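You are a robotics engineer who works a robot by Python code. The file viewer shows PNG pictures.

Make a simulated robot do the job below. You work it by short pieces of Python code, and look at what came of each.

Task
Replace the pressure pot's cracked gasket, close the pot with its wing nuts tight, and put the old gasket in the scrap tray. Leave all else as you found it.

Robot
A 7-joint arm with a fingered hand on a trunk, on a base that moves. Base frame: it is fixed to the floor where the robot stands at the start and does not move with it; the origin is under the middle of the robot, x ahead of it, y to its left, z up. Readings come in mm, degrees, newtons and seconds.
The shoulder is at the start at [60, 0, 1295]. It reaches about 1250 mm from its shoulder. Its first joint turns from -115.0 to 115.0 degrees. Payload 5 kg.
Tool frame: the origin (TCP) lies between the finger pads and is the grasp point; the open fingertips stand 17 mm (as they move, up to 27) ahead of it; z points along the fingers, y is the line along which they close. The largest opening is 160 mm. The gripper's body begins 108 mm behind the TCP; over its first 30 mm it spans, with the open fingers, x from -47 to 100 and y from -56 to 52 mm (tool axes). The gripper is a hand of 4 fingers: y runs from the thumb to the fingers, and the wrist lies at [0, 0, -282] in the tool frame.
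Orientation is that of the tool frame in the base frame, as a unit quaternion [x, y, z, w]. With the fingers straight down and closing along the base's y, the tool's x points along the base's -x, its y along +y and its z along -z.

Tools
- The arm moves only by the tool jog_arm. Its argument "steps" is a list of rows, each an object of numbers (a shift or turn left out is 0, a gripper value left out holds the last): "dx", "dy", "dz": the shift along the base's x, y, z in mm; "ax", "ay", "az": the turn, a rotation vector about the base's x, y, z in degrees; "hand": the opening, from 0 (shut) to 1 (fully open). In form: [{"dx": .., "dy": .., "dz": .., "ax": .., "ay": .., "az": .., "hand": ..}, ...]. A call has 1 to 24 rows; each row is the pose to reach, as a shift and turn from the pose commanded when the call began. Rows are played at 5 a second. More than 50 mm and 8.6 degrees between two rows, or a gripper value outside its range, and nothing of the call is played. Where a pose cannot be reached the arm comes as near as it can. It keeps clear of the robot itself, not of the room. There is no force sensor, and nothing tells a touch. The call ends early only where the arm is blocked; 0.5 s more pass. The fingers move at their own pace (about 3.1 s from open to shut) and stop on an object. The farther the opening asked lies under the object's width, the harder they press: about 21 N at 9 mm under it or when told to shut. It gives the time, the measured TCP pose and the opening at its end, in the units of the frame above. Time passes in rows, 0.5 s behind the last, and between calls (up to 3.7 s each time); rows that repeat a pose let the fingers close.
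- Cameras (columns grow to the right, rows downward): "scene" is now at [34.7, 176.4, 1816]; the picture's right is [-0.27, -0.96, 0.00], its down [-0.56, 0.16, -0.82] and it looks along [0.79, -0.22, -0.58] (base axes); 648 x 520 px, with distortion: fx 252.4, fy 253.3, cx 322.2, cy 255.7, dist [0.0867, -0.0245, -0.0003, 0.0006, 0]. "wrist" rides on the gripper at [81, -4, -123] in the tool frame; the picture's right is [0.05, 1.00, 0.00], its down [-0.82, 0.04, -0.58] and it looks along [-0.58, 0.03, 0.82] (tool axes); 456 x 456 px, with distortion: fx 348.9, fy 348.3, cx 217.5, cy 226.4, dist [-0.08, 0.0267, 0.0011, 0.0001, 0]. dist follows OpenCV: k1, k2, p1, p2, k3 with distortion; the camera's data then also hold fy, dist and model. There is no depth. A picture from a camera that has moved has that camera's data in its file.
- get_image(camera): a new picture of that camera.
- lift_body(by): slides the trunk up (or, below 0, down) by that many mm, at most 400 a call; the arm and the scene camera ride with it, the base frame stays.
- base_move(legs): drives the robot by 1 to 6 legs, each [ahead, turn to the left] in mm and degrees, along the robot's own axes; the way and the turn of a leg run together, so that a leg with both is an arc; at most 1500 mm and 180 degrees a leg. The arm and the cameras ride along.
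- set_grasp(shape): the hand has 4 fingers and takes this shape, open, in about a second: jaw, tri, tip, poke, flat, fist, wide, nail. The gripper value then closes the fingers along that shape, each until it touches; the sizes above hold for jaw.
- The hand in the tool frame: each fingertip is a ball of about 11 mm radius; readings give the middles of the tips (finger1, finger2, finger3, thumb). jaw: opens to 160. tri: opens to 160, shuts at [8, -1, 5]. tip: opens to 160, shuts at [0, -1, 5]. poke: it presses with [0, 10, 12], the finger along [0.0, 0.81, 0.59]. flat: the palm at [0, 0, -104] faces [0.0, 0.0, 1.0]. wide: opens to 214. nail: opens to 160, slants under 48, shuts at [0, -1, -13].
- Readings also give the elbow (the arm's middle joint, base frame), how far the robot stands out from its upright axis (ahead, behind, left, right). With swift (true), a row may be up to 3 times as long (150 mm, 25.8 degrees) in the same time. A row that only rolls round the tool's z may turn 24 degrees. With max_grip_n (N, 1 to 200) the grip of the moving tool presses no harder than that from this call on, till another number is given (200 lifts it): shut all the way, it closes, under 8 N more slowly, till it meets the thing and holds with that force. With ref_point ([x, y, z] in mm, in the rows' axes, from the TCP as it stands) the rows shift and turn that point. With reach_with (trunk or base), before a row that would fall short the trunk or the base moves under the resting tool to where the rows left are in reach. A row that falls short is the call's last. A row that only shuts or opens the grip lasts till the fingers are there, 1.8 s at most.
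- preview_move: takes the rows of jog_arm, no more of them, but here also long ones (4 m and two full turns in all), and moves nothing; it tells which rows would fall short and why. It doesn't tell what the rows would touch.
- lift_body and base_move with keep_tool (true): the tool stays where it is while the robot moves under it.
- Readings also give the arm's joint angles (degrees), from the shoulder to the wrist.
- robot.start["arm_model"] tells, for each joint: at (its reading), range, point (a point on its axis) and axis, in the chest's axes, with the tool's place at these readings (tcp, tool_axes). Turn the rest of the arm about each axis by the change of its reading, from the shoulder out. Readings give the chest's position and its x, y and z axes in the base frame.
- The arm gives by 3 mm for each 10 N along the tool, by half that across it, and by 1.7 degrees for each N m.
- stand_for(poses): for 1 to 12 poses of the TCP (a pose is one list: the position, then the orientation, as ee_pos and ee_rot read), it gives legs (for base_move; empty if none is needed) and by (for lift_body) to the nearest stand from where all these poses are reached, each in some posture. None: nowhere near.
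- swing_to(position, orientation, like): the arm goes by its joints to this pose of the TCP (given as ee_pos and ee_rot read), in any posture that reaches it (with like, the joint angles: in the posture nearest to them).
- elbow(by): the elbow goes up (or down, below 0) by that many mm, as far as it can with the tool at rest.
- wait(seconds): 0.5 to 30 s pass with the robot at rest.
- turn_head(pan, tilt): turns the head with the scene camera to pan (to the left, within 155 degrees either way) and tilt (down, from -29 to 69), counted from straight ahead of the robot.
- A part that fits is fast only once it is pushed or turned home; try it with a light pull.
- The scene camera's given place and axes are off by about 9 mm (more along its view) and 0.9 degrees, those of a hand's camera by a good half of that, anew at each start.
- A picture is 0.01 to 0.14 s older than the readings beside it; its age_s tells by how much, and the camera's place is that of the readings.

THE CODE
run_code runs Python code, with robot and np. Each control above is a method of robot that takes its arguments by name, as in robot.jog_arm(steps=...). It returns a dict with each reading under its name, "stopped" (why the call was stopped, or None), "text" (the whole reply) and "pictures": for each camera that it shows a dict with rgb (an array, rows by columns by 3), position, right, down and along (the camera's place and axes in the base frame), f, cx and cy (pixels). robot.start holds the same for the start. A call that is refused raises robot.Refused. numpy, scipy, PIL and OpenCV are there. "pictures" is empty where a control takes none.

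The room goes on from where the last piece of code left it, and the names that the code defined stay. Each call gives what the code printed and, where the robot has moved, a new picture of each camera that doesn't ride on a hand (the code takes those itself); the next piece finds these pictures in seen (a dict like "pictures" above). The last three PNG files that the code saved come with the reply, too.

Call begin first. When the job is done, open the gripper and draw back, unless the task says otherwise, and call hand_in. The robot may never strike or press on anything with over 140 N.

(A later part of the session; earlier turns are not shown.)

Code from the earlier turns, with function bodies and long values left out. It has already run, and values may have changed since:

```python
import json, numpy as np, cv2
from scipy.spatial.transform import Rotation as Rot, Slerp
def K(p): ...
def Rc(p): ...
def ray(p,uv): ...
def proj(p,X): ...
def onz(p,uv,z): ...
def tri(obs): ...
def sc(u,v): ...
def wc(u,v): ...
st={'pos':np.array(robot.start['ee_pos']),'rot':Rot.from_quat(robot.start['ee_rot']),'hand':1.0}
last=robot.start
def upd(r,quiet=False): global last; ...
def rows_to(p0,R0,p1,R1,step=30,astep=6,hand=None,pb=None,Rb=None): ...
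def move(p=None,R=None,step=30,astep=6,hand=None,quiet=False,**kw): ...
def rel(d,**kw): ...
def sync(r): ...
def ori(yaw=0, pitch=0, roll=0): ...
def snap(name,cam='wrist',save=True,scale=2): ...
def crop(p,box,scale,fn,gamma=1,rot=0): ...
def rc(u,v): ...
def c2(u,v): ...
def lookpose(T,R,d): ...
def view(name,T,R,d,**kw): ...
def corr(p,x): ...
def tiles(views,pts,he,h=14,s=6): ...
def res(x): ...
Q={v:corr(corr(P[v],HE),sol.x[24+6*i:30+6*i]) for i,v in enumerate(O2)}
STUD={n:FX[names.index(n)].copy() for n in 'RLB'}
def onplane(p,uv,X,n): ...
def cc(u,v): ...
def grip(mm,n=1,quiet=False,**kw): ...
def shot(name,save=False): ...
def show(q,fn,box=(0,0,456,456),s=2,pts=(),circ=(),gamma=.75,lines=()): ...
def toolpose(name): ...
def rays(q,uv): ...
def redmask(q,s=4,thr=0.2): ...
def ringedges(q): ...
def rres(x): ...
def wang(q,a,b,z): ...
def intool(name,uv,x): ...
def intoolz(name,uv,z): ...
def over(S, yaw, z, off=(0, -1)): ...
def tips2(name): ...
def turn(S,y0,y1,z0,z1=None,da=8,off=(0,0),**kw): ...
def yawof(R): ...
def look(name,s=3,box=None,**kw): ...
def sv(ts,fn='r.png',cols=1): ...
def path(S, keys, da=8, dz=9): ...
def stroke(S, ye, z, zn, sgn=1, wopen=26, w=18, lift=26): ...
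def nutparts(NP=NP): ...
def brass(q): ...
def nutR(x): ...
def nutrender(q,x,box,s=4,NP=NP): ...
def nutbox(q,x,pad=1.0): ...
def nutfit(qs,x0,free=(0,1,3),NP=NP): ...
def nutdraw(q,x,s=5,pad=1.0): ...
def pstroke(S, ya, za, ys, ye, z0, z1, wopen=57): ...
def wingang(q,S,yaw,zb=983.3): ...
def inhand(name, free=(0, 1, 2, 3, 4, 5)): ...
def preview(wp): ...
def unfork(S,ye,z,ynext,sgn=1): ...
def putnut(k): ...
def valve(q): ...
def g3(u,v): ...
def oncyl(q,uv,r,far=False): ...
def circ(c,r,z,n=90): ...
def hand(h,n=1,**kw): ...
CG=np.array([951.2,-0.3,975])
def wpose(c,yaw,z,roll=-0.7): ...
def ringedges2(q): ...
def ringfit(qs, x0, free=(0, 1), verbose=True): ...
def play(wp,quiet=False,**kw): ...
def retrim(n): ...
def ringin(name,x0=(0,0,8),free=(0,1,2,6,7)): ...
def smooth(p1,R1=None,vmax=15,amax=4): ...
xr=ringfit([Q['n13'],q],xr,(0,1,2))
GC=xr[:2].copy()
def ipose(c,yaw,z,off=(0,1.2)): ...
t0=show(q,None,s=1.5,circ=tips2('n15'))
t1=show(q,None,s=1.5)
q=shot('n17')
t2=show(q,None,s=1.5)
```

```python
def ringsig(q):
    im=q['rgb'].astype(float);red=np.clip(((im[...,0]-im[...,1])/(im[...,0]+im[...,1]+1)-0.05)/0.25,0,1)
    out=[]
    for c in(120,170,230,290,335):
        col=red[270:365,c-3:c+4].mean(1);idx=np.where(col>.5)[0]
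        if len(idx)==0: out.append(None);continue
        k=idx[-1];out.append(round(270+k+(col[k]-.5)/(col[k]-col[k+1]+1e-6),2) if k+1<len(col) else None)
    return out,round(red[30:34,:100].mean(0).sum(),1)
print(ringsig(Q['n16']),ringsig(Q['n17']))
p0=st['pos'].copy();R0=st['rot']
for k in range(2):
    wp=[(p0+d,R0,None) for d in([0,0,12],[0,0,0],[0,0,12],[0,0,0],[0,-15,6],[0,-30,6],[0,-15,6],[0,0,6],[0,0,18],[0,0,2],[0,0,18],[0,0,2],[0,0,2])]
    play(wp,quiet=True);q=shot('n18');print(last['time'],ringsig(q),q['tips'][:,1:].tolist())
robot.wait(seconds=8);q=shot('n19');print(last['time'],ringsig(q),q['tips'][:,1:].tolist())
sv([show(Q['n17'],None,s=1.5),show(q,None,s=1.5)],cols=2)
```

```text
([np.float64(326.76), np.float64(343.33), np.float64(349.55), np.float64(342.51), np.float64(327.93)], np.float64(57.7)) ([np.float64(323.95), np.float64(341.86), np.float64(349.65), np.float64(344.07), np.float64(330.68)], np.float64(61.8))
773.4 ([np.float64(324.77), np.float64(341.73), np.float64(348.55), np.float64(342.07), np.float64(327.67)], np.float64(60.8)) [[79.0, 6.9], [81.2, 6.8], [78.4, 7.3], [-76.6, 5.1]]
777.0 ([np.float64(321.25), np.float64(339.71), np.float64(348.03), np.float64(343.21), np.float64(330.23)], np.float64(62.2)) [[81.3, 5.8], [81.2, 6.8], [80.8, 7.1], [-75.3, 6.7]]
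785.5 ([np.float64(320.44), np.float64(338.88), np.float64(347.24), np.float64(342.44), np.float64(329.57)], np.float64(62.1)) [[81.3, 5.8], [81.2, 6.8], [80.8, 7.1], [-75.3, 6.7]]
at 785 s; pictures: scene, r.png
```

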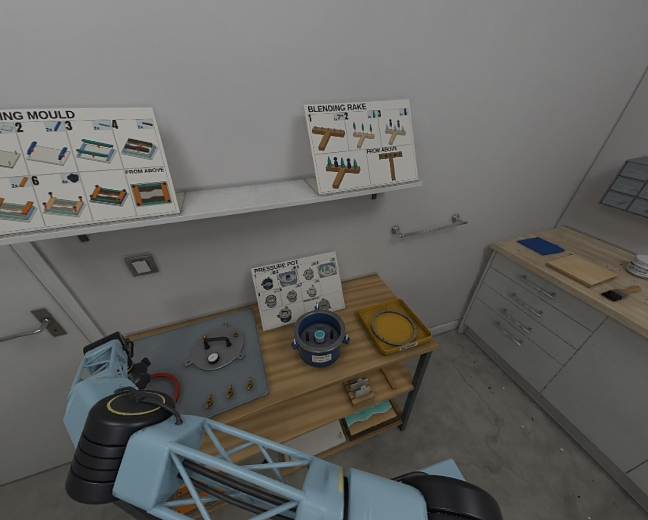

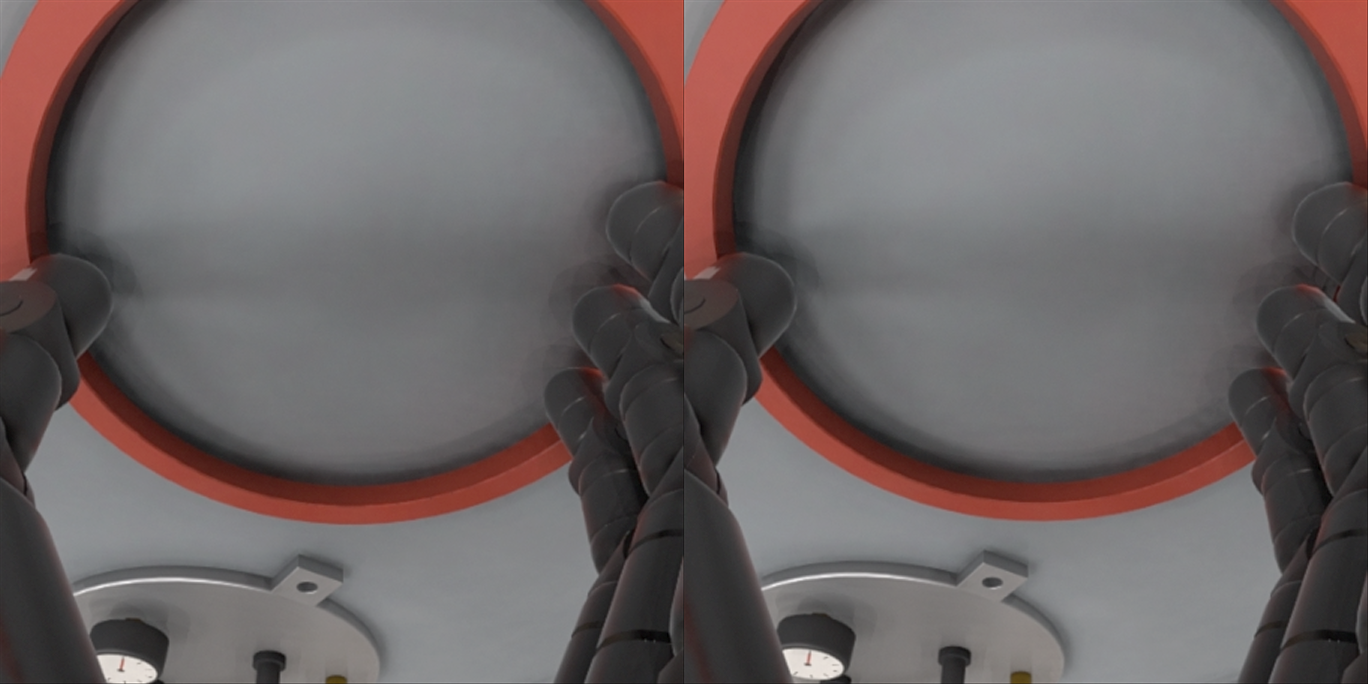

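```python
for k in range(4):
    wp=[(p0+d,R0,None) for d in([0,0,6],[0,-10,8],[0,-25,8],[0,-40,8],[0,-50,8],[0,-40,8],[0,-25,8],[0,-10,8],[0,0,8],[0,0,16],[0,0,2],[0,0,2])]
    play(wp,quiet=True);q=shot('n18');sg=ringsig(q);print(last['time'],sg,q['tips'][:,1:].tolist())
    if sg[0][2] is None or sg[0][2]<344.5: break
sv([show(q,None,s=1.5)])
move(p0+[0,0,-6],step=2,quiet=True);grip(133,1);grip(122,2)
move(p0+[0,0,35],step=10,quiet=True);q=shot('n20');xr=ringfit([q],[*GC,853.4,8.7,103.1,90.8,0,0])
```

```text
788.9 ([np.float64(321.53), np.float64(340.16), np.float64(348.65), np.float64(343.59), np.float64(330.65)], np.float64(60.7)) [[81.1, 6.4], [81.2, 6.8], [81.3, 5.8], [-75.3, 6.7]]
792.2 ([np.float64(321.21), np.float64(339.73), np.float64(348.1), np.float64(343.27), np.float64(330.24)], np.float64(60.8)) [[80.6, 6.1], [81.2, 6.8], [81.3, 5.8], [-75.9, 6.3]]
795.5 ([np.float64(321.58), np.float64(339.77), np.float64(347.83), np.float64(342.68), np.float64(329.33)], np.float64(61.3)) [[80.9, 6.8], [81.2, 6.8], [79.2, 6.9], [-75.9, 6.3]]
798.7 ([np.float64(321.29), np.float64(339.86), np.float64(348.27), np.float64(343.3), np.float64(330.23)], np.float64(60.0)) [[81.9, 5.8], [81.2, 6.8], [80.8, 5.5], [-75.9, 6.3]]
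ask 133 w 129.2 [[30.0, 68.8, 7.9], [-0.4, 69.4, 8.0], [-30.3, 69.1, 8.0], [-0.2, -64.8, 7.4]] [912.0, 646.9, 864.7] None
ask 122 w 122.5 [[29.9, 71.7, 6.3], [-0.1, 70.8, 6.1], [-30.0, 70.7, 6.6], [0.1, -72.9, 4.1]] [913.2, 647.3, 864.2] None
ring [915.05 648.14 853.4    8.7  103.1   90.8    0.     0.  ] res 0.12
at 803 s; pictures: scene, r.png
```

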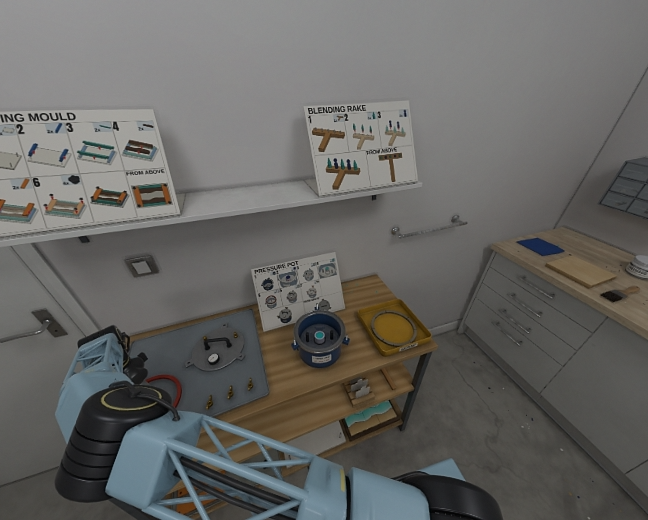

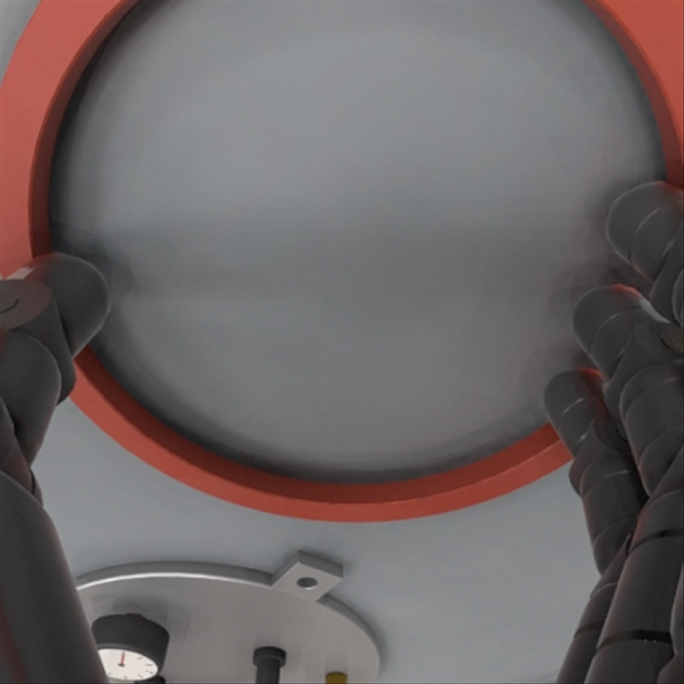

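```python
_re2=ringedges2
def ringedges2(q):
    m=redmask(q,thr=0.22);n,lab,stt,_=cv2.connectedComponentsWithStats(m);m=np.isin(lab,[k for k in range(1,n) if stt[k,4]>12000]).astype(np.uint8)
    cs,h=cv2.findContours(m,cv2.RETR_CCOMP,cv2.CHAIN_APPROX_NONE)
    e=np.vstack([c[::8,0] for c in cs if len(c)>300]);e=(e+.5)/4-.5
    ok=(e>3).all(1)&(e<452).all(1)
    if MASKF: ok&=~((e[:,0]<75)&(e[:,1]>160)&(e[:,1]<290))&~((e[:,0]>355)&(e[:,1]>112))
    return e[ok]
MASKF=True
for v in('n15','n16','n17','n19'): ringin(v,(0,0,-8))
GC=xr[:2].copy()
move(*ipose(GC,-40,872),step=10,quiet=True)
move(*ipose(GC,-40,861.5),step=2,quiet=True)
grip(126,2);grip(133,2);grip(141,3)
q=shot('n21');ringin('n21',(0,0,-8))
rel([0,0,10],step=2,quiet=True)
q=shot('n22');ringin('n22',(0,0,-8));print(ringsig(q))
play(smooth(st['pos']+[0,-10,30],vmax=10),quiet=True)
q=shot('n23');ringin('n23',(0,0,-8));print(ringsig(q));sv([show(q,None,s=1.5)])
```

```text
n15 t 803.3 ring in hand [ 0.01  0.52 -7.86 -0.22 -0.14] tcp [910.2 648.3 860.9] w 122.4 [[74.4, 5.7], [73.0, 5.9], [72.5, 6.1], [-75.6, 3.6]]
n16 t 803.3 ring in hand [-0.13  3.6  -8.68  0.38 -0.32] tcp [911.1 645.9 862.9] w 122.4 [[78.9, 6.7], [81.2, 6.8], [77.5, 7.5], [-77.1, 5.1]]
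n17 t 803.3 ring in hand [-1.04  6.27 -9.6   0.79 -1.11] tcp [910.9 647.4 869.5] w 122.4 [[80.5, 7.6], [81.2, 6.8], [80.7, 5.4], [-75.1, 4.0]]
n19 t 803.3 ring in hand [ -0.93   6.38 -10.16   1.46  -0.44] tcp [910.8 647.4 871.8] w 122.4 [[81.3, 5.8], [81.2, 6.8], [80.8, 7.1], [-75.3, 6.7]]
ask 126 w 124.1 [[30.7, 72.6, 7.1], [-0.7, 73.5, 5.6], [-29.6, 73.0, 6.6], [-0.5, -76.4, 3.7]] [914.5, 648.3, 861.8] None
ask 133 w 132.1 [[29.7, 76.6, 6.8], [0.0, 77.2, 6.0], [-29.8, 76.2, 6.8], [0.0, -79.4, 3.1]] [914.4, 648.3, 862.0] None
ask 141 w 138.1 [[29.5, 78.5, 6.9], [-0.1, 80.9, 5.7], [-30.3, 76.4, 7.8], [-0.3, -78.1, 4.7]] [914.3, 646.2, 862.9] None
n21 t 809.7 ring in hand [-0.99  2.78 -9.18  0.28 -0.16] tcp [914.1 646.  862.9] w 137.9 [[78.5, 6.9], [80.9, 5.7], [77.9, 6.9], [-78.1, 4.7]]
n22 t 811.7 ring in hand [ -1.72   5.31 -10.52   0.66  -0.87] tcp [914.7 647.5 871.6] w 138.3 [[81.4, 6.1], [80.9, 5.7], [79.7, 6.2], [-76.5, 4.6]]
([np.float64(322.13), np.float64(339.63), np.float64(346.88), np.float64(341.0), np.float64(327.01)], np.float64(57.7))
n23 t 813.8 ring in hand [-0.78  3.01 -9.77  0.41  0.14] tcp [915.9 638.  900. ] w 140.3 [[79.4, 6.7], [80.9, 5.7], [77.7, 7.8], [-77.6, 5.1]]
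([np.float64(323.43), np.float64(340.06), np.float64(345.99), np.float64(338.65), np.float64(323.94)], np.float64(54.4))
at 814 s; pictures: scene, r.png
```

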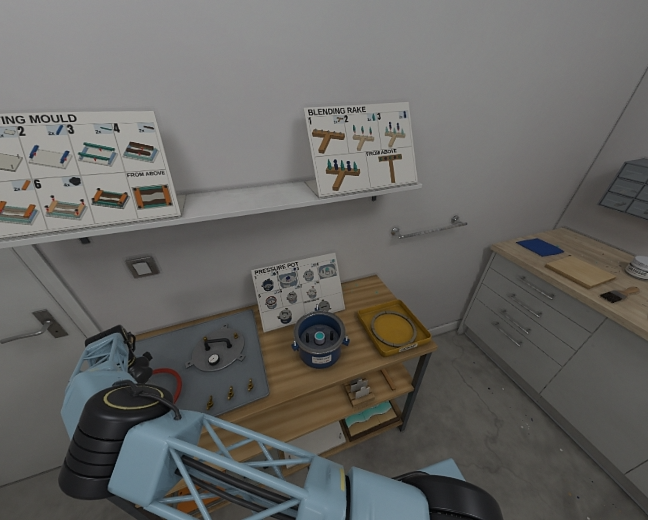

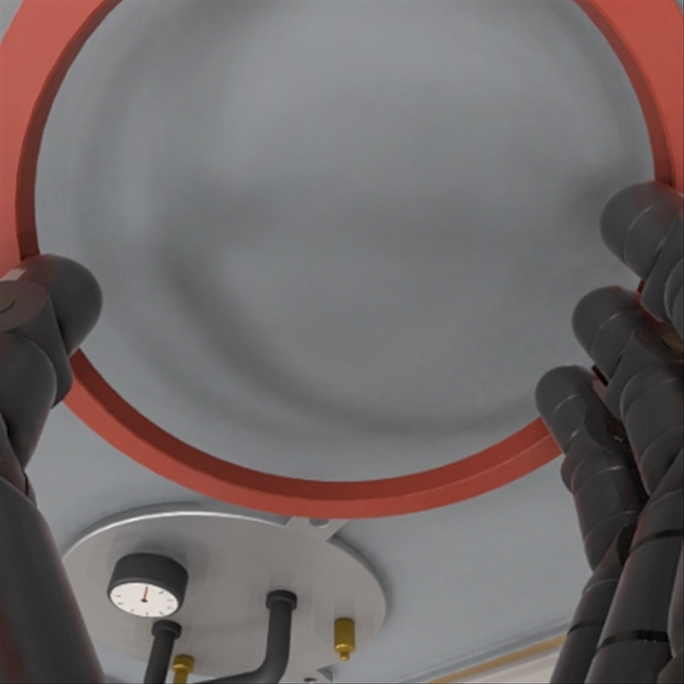

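```python
def chk(n,lim=342.5):
    q=shot(n);x=ringin(n,(0,0,-9));sg=ringsig(q);print(sg[0]);
    return x[2]>-13 and abs(x[6])<3 and abs(x[7])<3
ok=True
for n,(p,R),v in[('n24',ipose([900,480],-35,935),20),('n25',ipose([900,290],-25,1020),22),('n26',ipose(CG,-17,1022,(0,4)),22)]:
    play(smooth(p,R,vmax=v),quiet=True)
    if not chk(n): print('stop');break
sv([show(Q[n],None,s=2,lines=[circ(CG,87.5,966),circ(CG,107,966)])])
```

```text
n24 t 817.4 ring in hand [ -0.83   4.77 -10.21   1.23   0.16] tcp [899.4 479.9 935.5] w 141.8 [[81.9, 5.3], [80.9, 5.7], [79.1, 6.8], [-76.8, 6.0]]
[np.float64(320.19), np.float64(338.16), np.float64(347.59), np.float64(339.72), np.float64(327.36)]
n25 t 821.4 ring in hand [ -0.67   4.57 -10.54   0.97   0.55] tcp [ 900.3  288.2 1019.9] w 142.1 [[79.6, 5.6], [80.9, 5.7], [79.7, 6.2], [-77.3, 6.1]]
[np.float64(321.17), np.float64(337.19), np.float64(343.85), np.float64(339.29), np.float64(324.05)]
n26 t 826.6 ring in hand [ -0.01   5.49 -10.15   1.41   0.76] tcp [ 950.2   -4.3 1021.6] w 141.9 [[81.8, 6.3], [80.9, 5.7], [81.3, 5.9], [-76.2, 5.9]]
[np.float64(318.72), np.float64(336.94), np.float64(345.32), np.float64(339.41), np.float64(325.68)]
at 827 s; pictures: scene, r.png
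```

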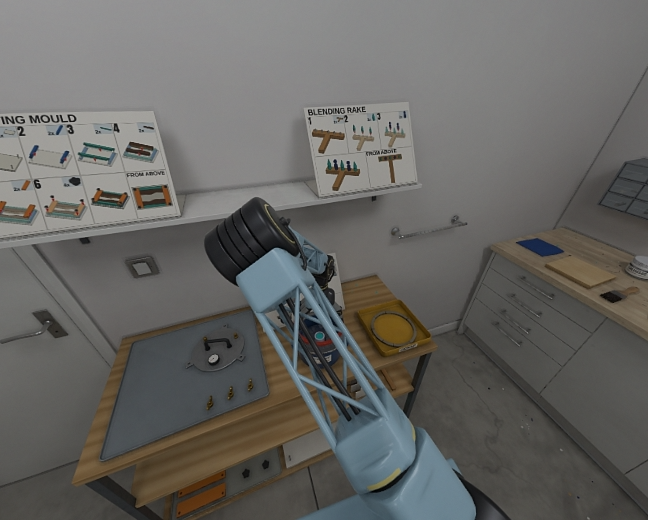

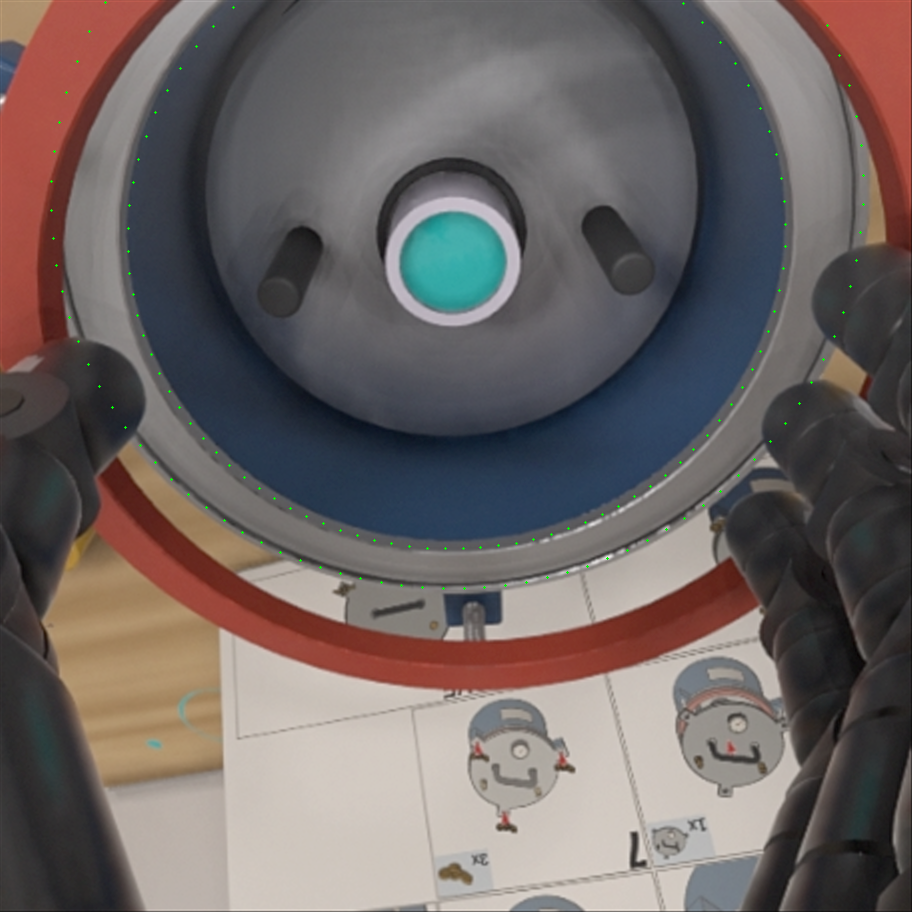

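```python
play(smooth(*ipose(CG,-17,990,(0,5.3)),vmax=8),quiet=True)
q=shot('n27');x=ringin('n27',(0,0,-9))
xw=ringfit([q],[*CG[:2],980,8.9,103.1,90.8,0,0],(0,1,2,6,7))
sv([show(q,None,s=2,lines=[circ(CG,87.5,966)])])
```

```text
n27 t 828.8 ring in hand [ -0.98   5.33 -11.15   1.26   0.25] tcp [950.8  -4.3 989.7] w 141.7 [[80.6, 5.5], [80.9, 5.7], [81.3, 5.9], [-76.2, 5.9]]
ring [950.63   1.18 978.49   8.9  103.1   90.8    1.46  -0.26] res 0.15
at 829 s; pictures: scene, r.png
```

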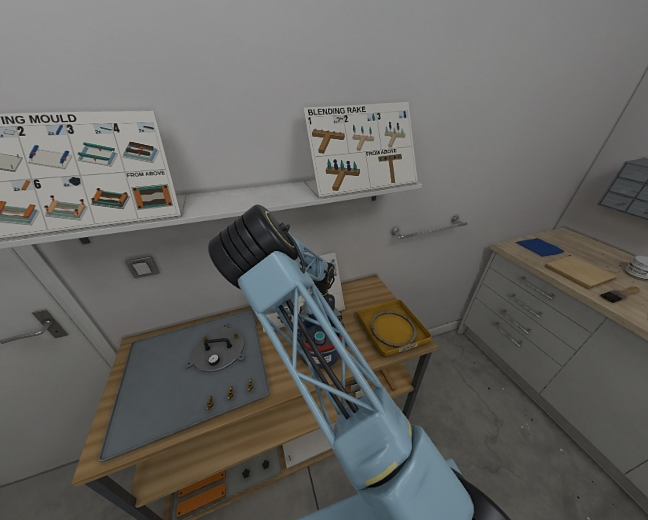

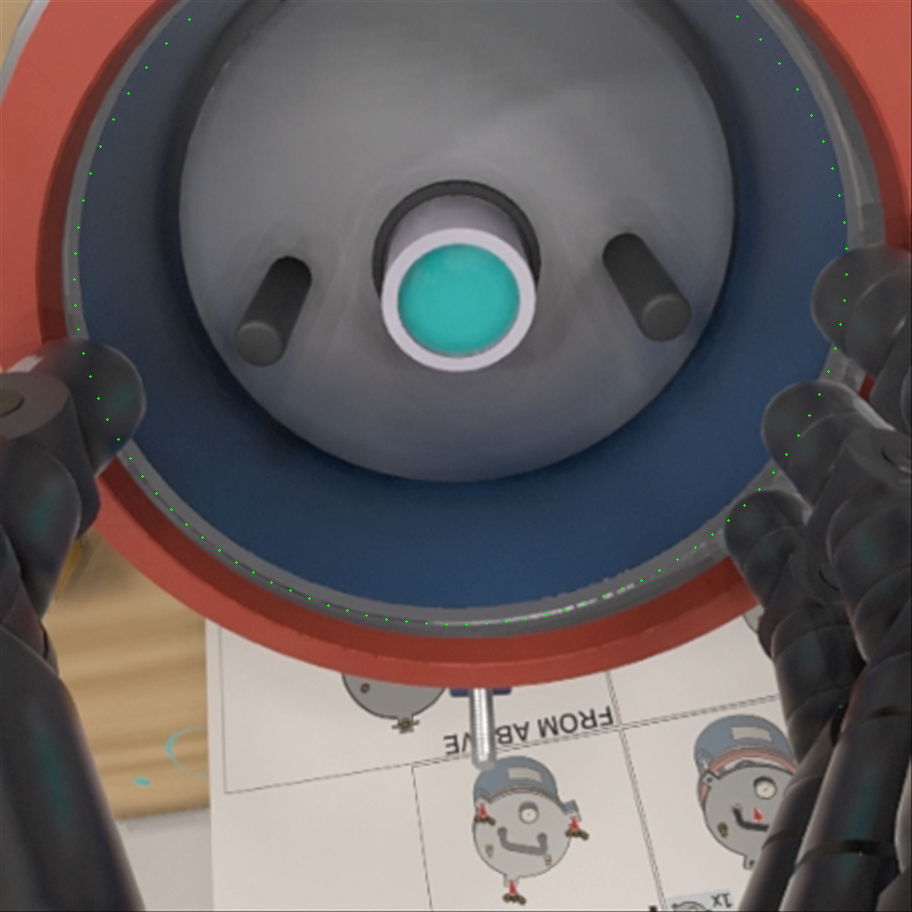

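```python
Rl=Rot.from_rotvec(np.radians([-1.2,0.2,0]))*st['rot']
move(st['pos']+[0.5,-0.7,-2],Rl,step=1,quiet=True)
move(st['pos']+[0,0,-3.5],step=1,quiet=True)
q=shot('n28');x=ringin('n28',(0,0,-9))
xw=ringfit([q],[*CG[:2],975,8.9,103.1,90.8,0,0],(0,1,2,6,7))
sv([show(q,None,s=2,lines=[circ(CG,87.5,966)])])
```

```text
n28 t 831.4 ring in hand [ -2.85   5.52 -12.89   1.3   -1.83] tcp [949.7  -6.6 986.2] w 142.2 [[81.7, 6.9], [80.9, 5.7], [81.8, 5.6], [-76.1, 6.4]]
ring [949.69  -0.96 972.96   8.9  103.1   90.8   -0.62  -2.05] res 0.29
at 831 s; pictures: scene, r.png
```

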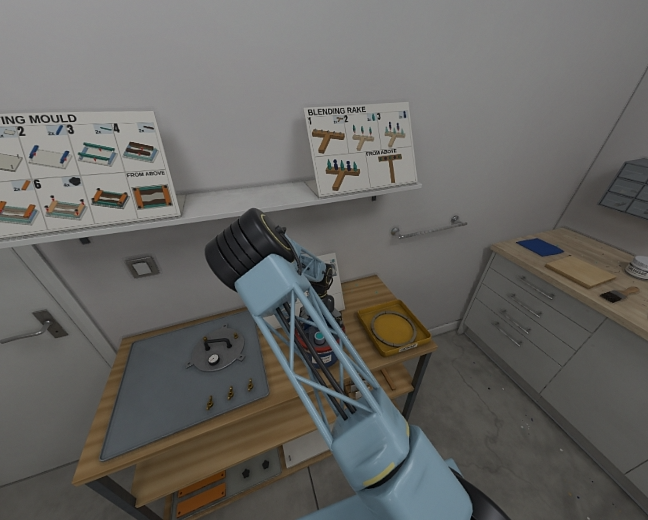

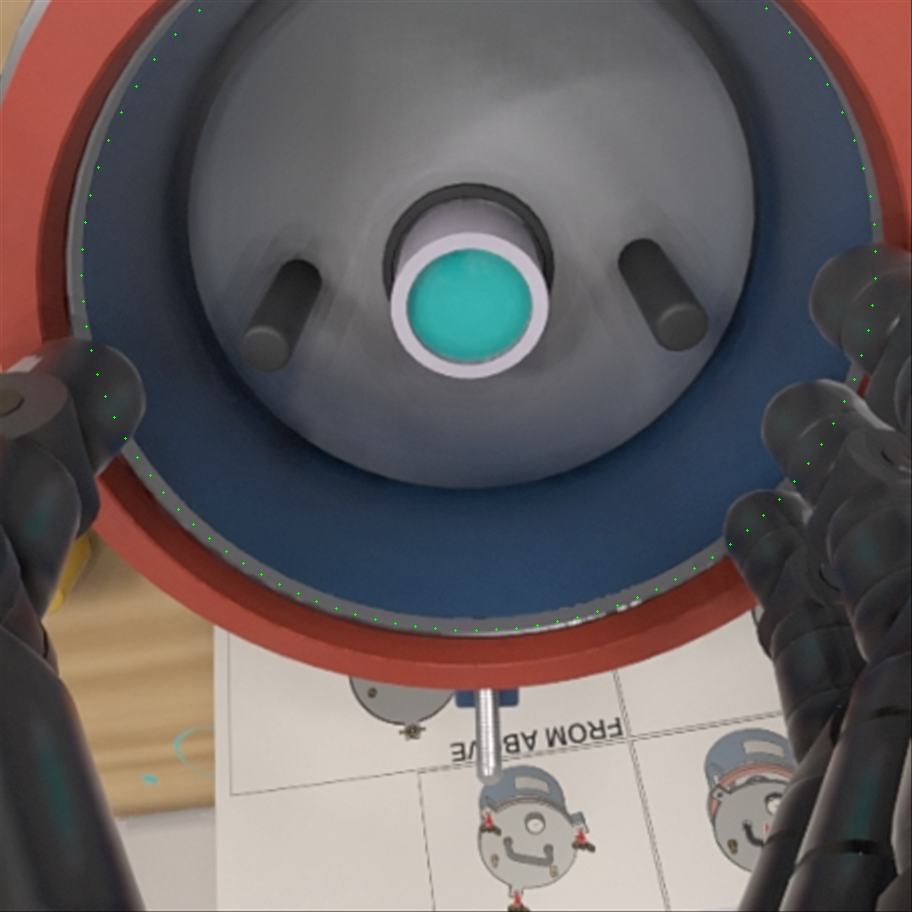

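```python
move(st['pos']+ori(-17).apply([0,1.2,0])+[0,0,-0.7],step=.6,quiet=True)
q=shot('n29');t0=show(q,None,s=1.5,lines=[circ(CG,87.5,966)])
grip(130,1);grip(118,2)
q=shot('n30');t1=show(q,None,s=1.5,lines=[circ(CG,87.5,966)])
rel([0,0,50],step=8,quiet=True)
sv([t0,t1],cols=2)
MASKF=False
move(lookpose([945,0,975],ori(0,-15),270),ori(0,-15),hand=1,quiet=True);q=shot('n31',True)
```

```text
ask 130 w 132.6 [[30.4, 74.8, 6.2], [-0.3, 75.1, 7.0], [-30.2, 76.6, 6.5], [-0.8, -78.3, 5.5]] [950.2, -5.0, 983.7] None
ask 118 w 116.4 [[29.2, 68.7, 6.4], [-0.1, 69.8, 6.3], [-29.5, 69.4, 5.4], [0.1, -71.4, 4.8]] [950.3, -5.1, 983.5] None
at 839 s; pictures: scene, r.png, n31.png
```

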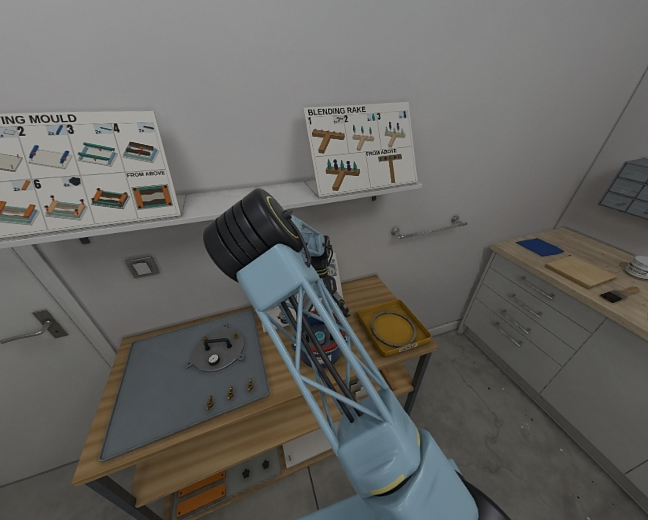

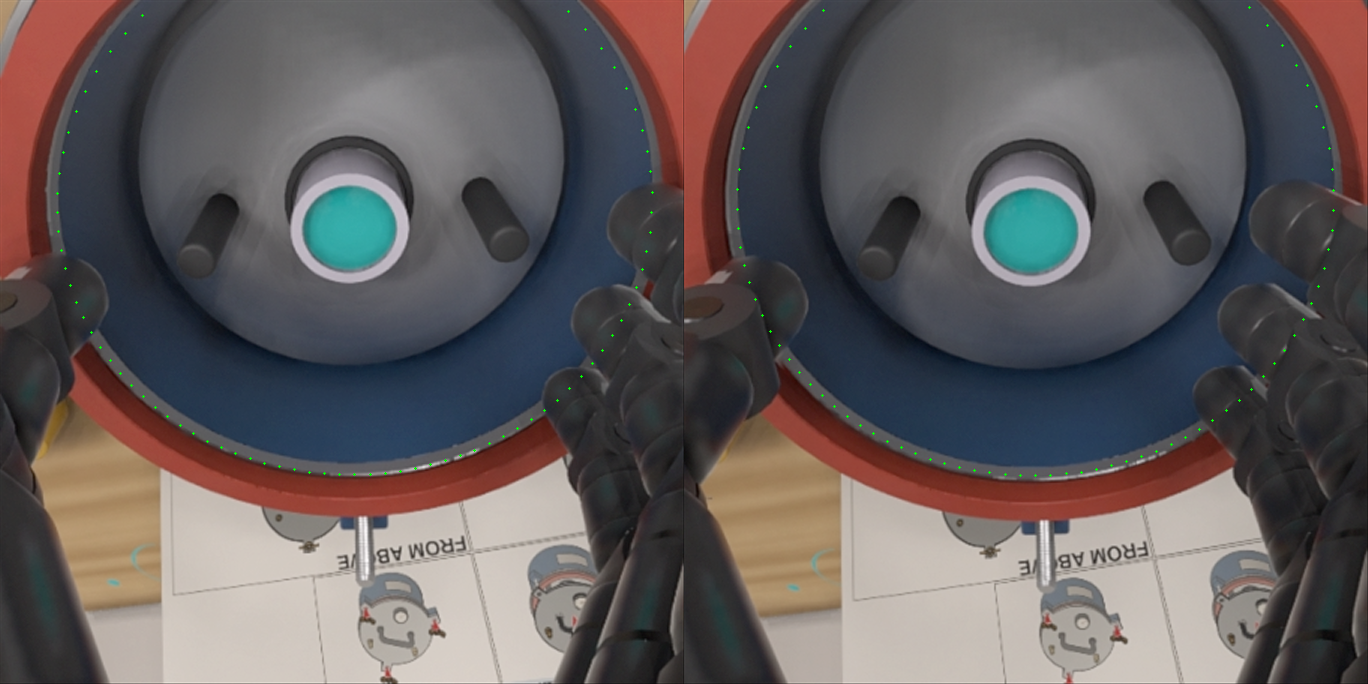

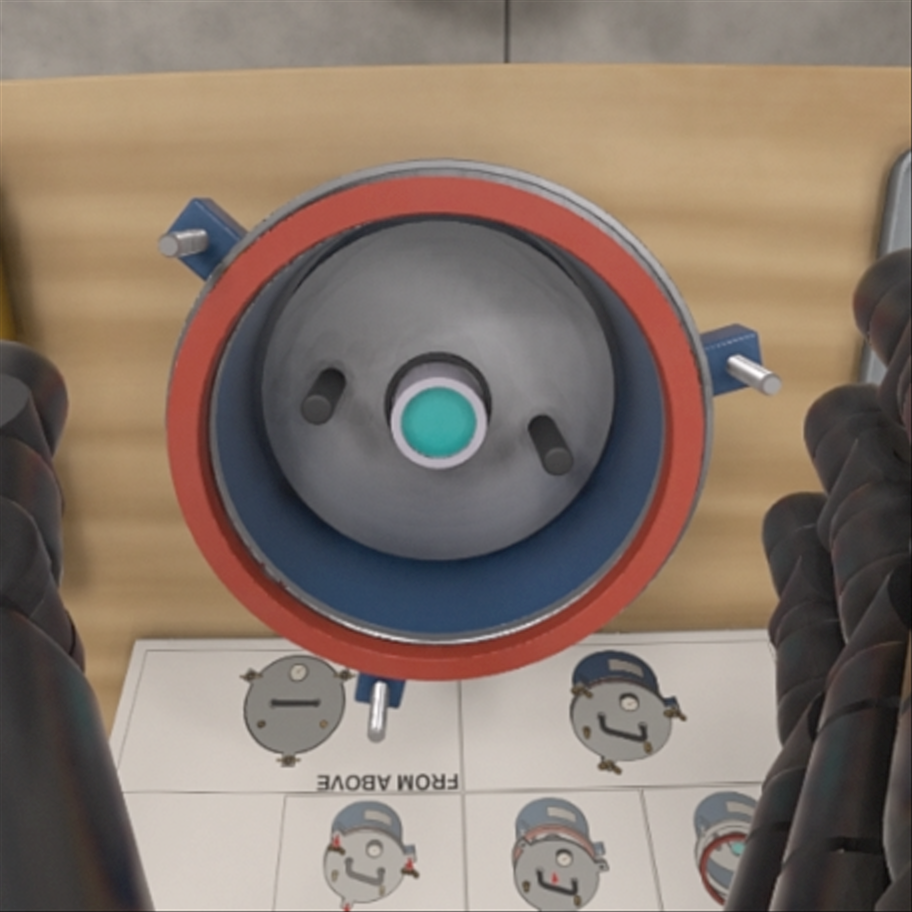

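```python
move(lookpose([951,0,975],ori(-90,-10),270),ori(-90,-10),quiet=True);q=shot('n32',True)
move([830,20,1080],ori(-10,10),quiet=True)
move(lookpose([880,10,975],ori(-10,25),220),ori(-10,25),quiet=True);q=shot('n33')
sv([show(Q['g3'],None,s=3,box=(40,160,420,320))[::-1,::-1],show(q,None,s=3,box=(40,160,420,320))[::-1,::-1]])
X0=[*CG[:2],974,8.9,103.1,90.8,0,0]
for v in('n31','n32'): ringfit([Q[v]],X0,(0,1,2))
xw=ringfit([Q[v] for v in('n31','n32','n33')],X0,(0,1,2,6,7))
```

```text
ring [951.71  -0.36 975.1    8.9  103.1   90.8    0.     0.  ] res 0.37
ring [951.85  -1.43 973.54   8.9  103.1   90.8    0.     0.  ] res 0.36
ring [951.81  -1.06 973.96   8.9  103.1   90.8    0.05  -0.08] res 0.58
at 850 s; pictures: scene, n32.png, r.png
```

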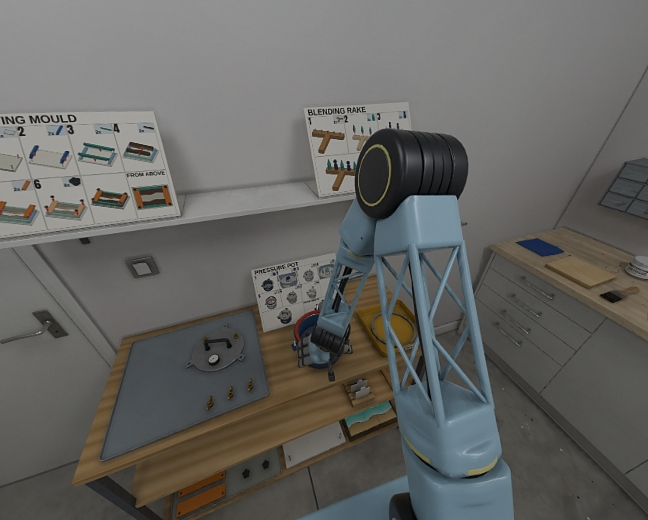

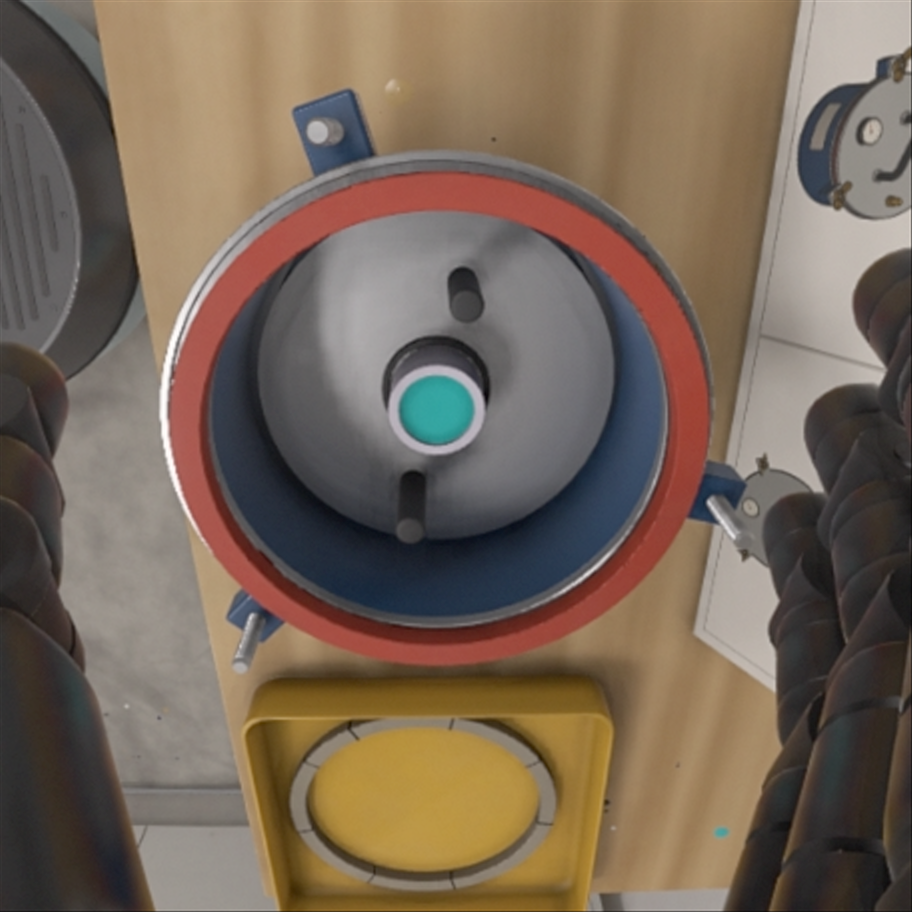

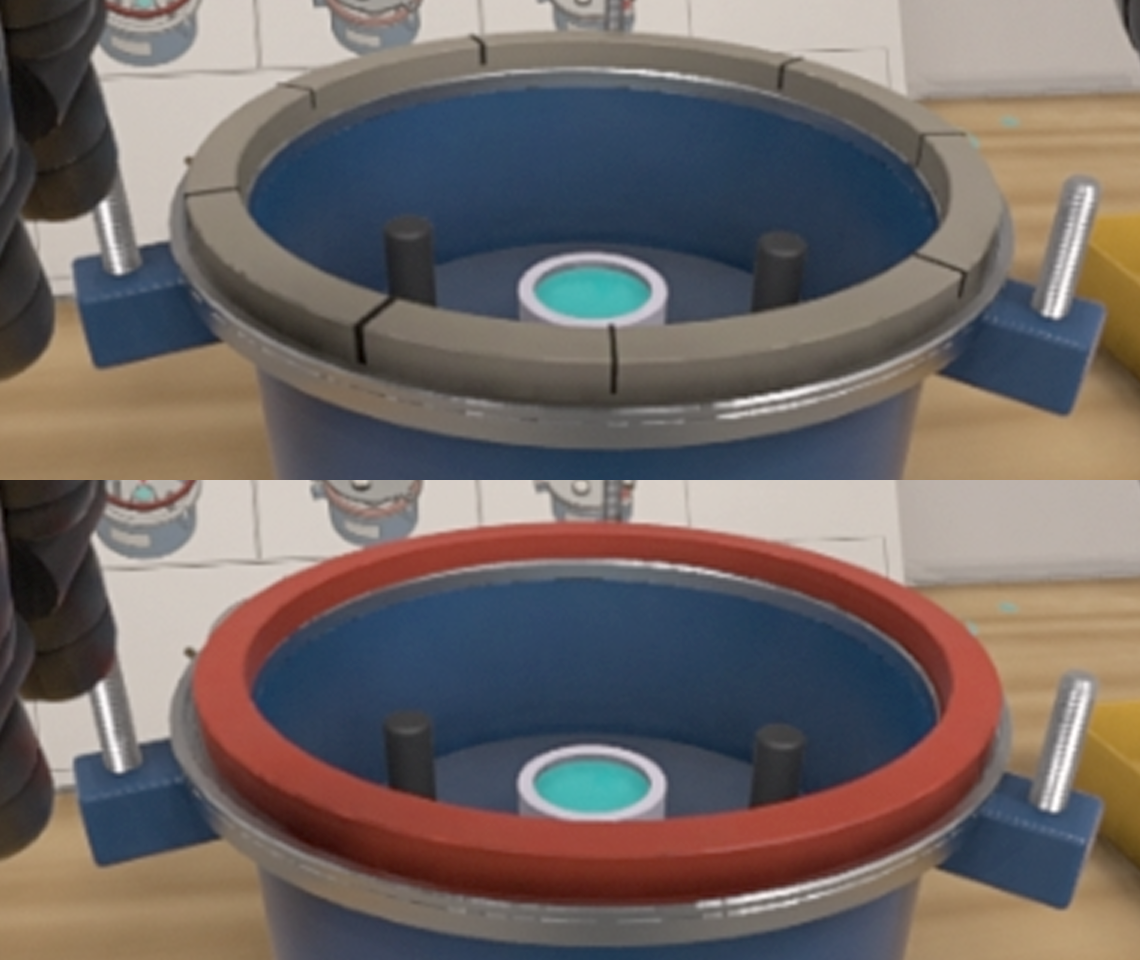

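```python
move([830,20,1080],ori(0,5),quiet=True)
move(*over(CG,45,1060,(0,0)),hand=118/160,quiet=True)
move(*over(CG,45,1000,(0,0)),step=12,quiet=True)
move(*over(CG,45,982.5,(0,0)),step=4)
def sides(q,s=5):
    return np.hstack([show(q,None,box=(0,40,70,170),s=s),show(q,None,box=(386,40,456,170),s=s)])
def gaps(q):
    im=q['rgb'].astype(float);red=(im[...,0]-im[...,1])/(im[...,0]+im[...,1]+1);blue=(im[...,2]-im[...,0])/(im[...,2]+im[...,0]+1)
    out=[]
    for sl,rows in((slice(0,90),range(100,140)),(slice(455,365,-1),range(70,110))):
        g=[]
        for r_ in rows:
            a=red[r_,sl];b=blue[r_,sl];i=np.where(a>.13)[0]
            if not len(i) or i[-1]>80: continue
            k=i[-1];e1=k+(a[k]-.13)/(a[k]-a[k+1]);j=k+np.argmax(b[k:]>.1);e2=j-(b[j]-.1)/(b[j]-b[j-1]+1e-9);g.append(e2-e1)
        out.append(round(float(np.median(g)),2))
    return out
q=shot('u0');print(gaps(q));sv([show(q,None,s=2)])
```

```text
t 857.1 pos [952.4, -0.7, 984.1] rot [-0.383, 0.924, 0.0, 0.002] w 118.1 stop None q [-16.0, 46.8, -21.1, 103.5, 27.7, 34.8, -157.3]
[8.04, 5.48]
at 858 s; pictures: scene, r.png
```

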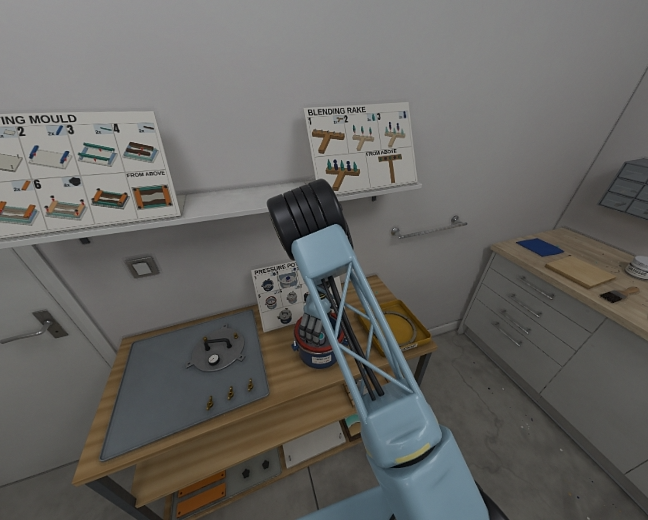

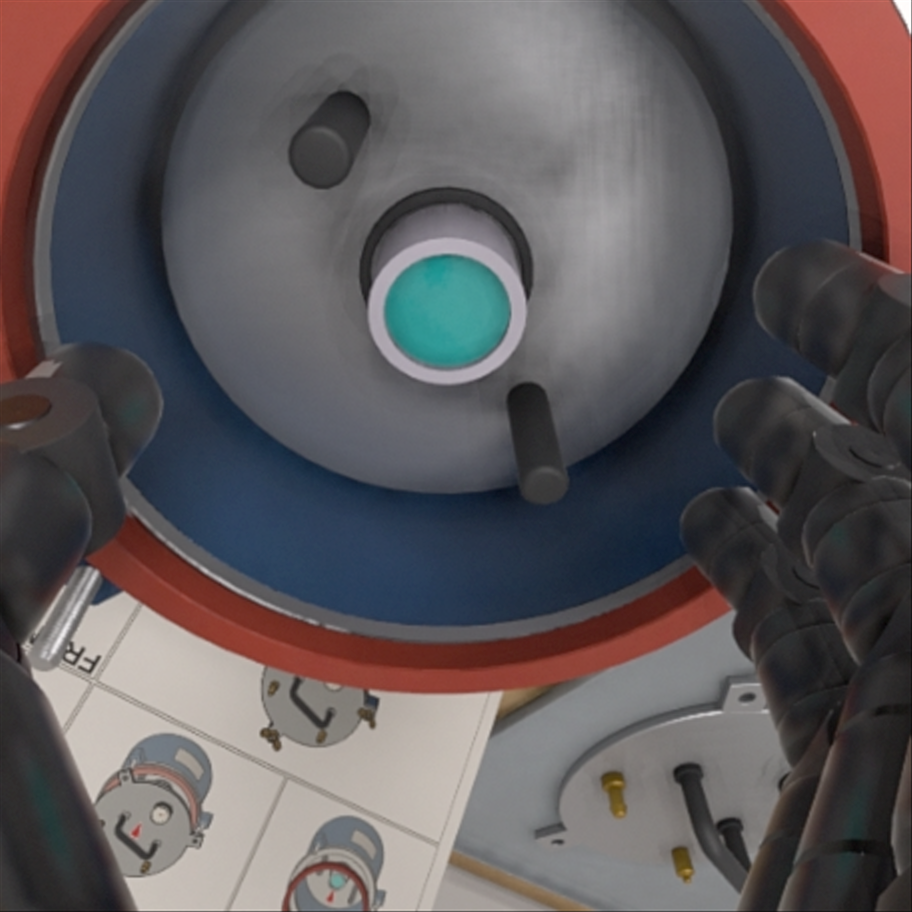

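```python
ts=[sides(Q['u0'],4)]
for k,sft in enumerate((2.5,3.3,4.0,4.7,5.4,6.0)):
    move(*over(CG,45,982.5,(0,-sft)),step=.8,quiet=True);q=shot('u1');g=gaps(q);print(sft,g,q['tcp']);ts.append(sides(q,4))
    if g[0]-g[1]<0.8 or (k>0 and g[1]>6.9): break
sv([ts[0],ts[-1]],cols=2)
```

```text
2.5 [8.25, 5.27] [949.5   0.5 982.9]
3.3 [8.39, 5.19] [948.9   2.4 984.5]
4.0 [8.39, 5.22] [948.9   2.4 984.4]
4.7 [8.35, 7.2] [948.9   3.6 982.6]
at 862 s; pictures: scene, r.png
```

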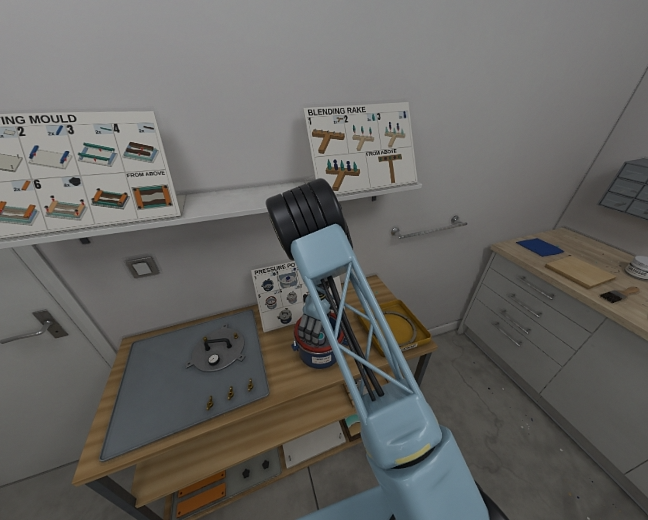

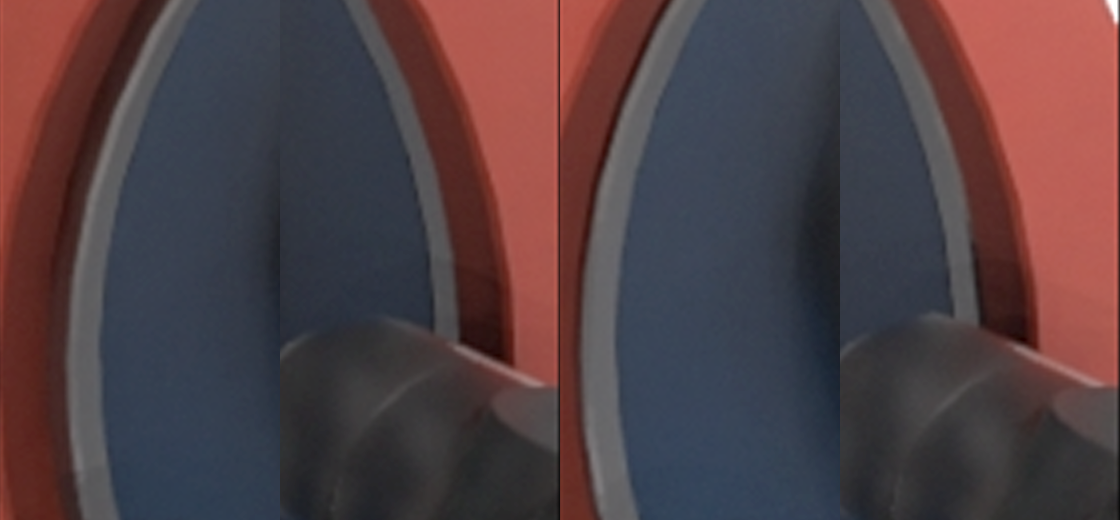

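```python
move(*over(CG,45,982.5,(0,0)),step=2,quiet=True);q=shot('u2');print(gaps(q));tu=show(q,None,s=1.5)
move(*over(CG,45,1050,(0,0)),step=10,quiet=True)
move(lookpose([945,0,975],ori(0,-15),270),ori(0,-15),hand=1,quiet=True);shot('u3')
move(lookpose([951,0,975],ori(-90,-10),270),ori(-90,-10),quiet=True);shot('u4')
move([830,20,1080],ori(-10,10),quiet=True)
move(lookpose([880,10,975],ori(-10,25),220),ori(-10,25),quiet=True);q=shot('u5')
xw=ringfit([Q[v] for v in('u3','u4','u5')],X0,(0,1,2,6,7))
def reg(a,b,mask):
    A=cv2.GaussianBlur(cv2.cvtColor(a['rgb'],cv2.COLOR_RGB2GRAY).astype(np.float32),(0,0),1);B=cv2.GaussianBlur(cv2.cvtColor(b['rgb'],cv2.COLOR_RGB2GRAY).astype(np.float32),(0,0),1)
    M=np.eye(2,3,dtype=np.float32);_,M=cv2.findTransformECC(A,B,M,cv2.MOTION_AFFINE,(3,200,1e-6),mask,1)
    o=dict(a);o['rgb']=cv2.warpAffine(b['rgb'],M,(456,456),flags=cv2.INTER_CUBIC|cv2.WARP_INVERSE_MAP);return o
def potmask(q):
    m=np.zeros((456,456),np.uint8)
    for s_ in STUD.values():
        for z in(960,975,992):
            u=proj(q,[s_[0],s_[1],z])[0];cv2.circle(m,(int(u[0]),int(u[1])),13,255,-1)
    cv2.fillPoly(m,[np.round(proj(q,circ(CG,98,970))).astype(np.int32)],0)
    cv2.fillPoly(m,[np.round(proj(q,circ(CG,60,940))).astype(np.int32)],255)
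    return m
ts=[]
for a,b in(('g1','u3'),('g2','u4')):
    o=reg(Q[a],Q[b],potmask(Q[a]));ts+=[show(Q[a],None,box=(70,60,370,350),s=2.3),show(o,None,box=(70,60,370,350),s=2.3)]
sv(ts,'r2.png',cols=2)
sv([show(Q['g3'],None,s=3,box=(40,160,420,320))[::-1,::-1],show(q,None,s=3,box=(40,160,420,320))[::-1,::-1]]);sv([tu],'r3.png')
```

```text
[7.89, 7.61]
ring [951.23  -0.19 974.12   8.9  103.1   90.8    0.11   0.06] res 0.34
at 878 s; pictures: scene, r2.png, r.png, r3.png
```

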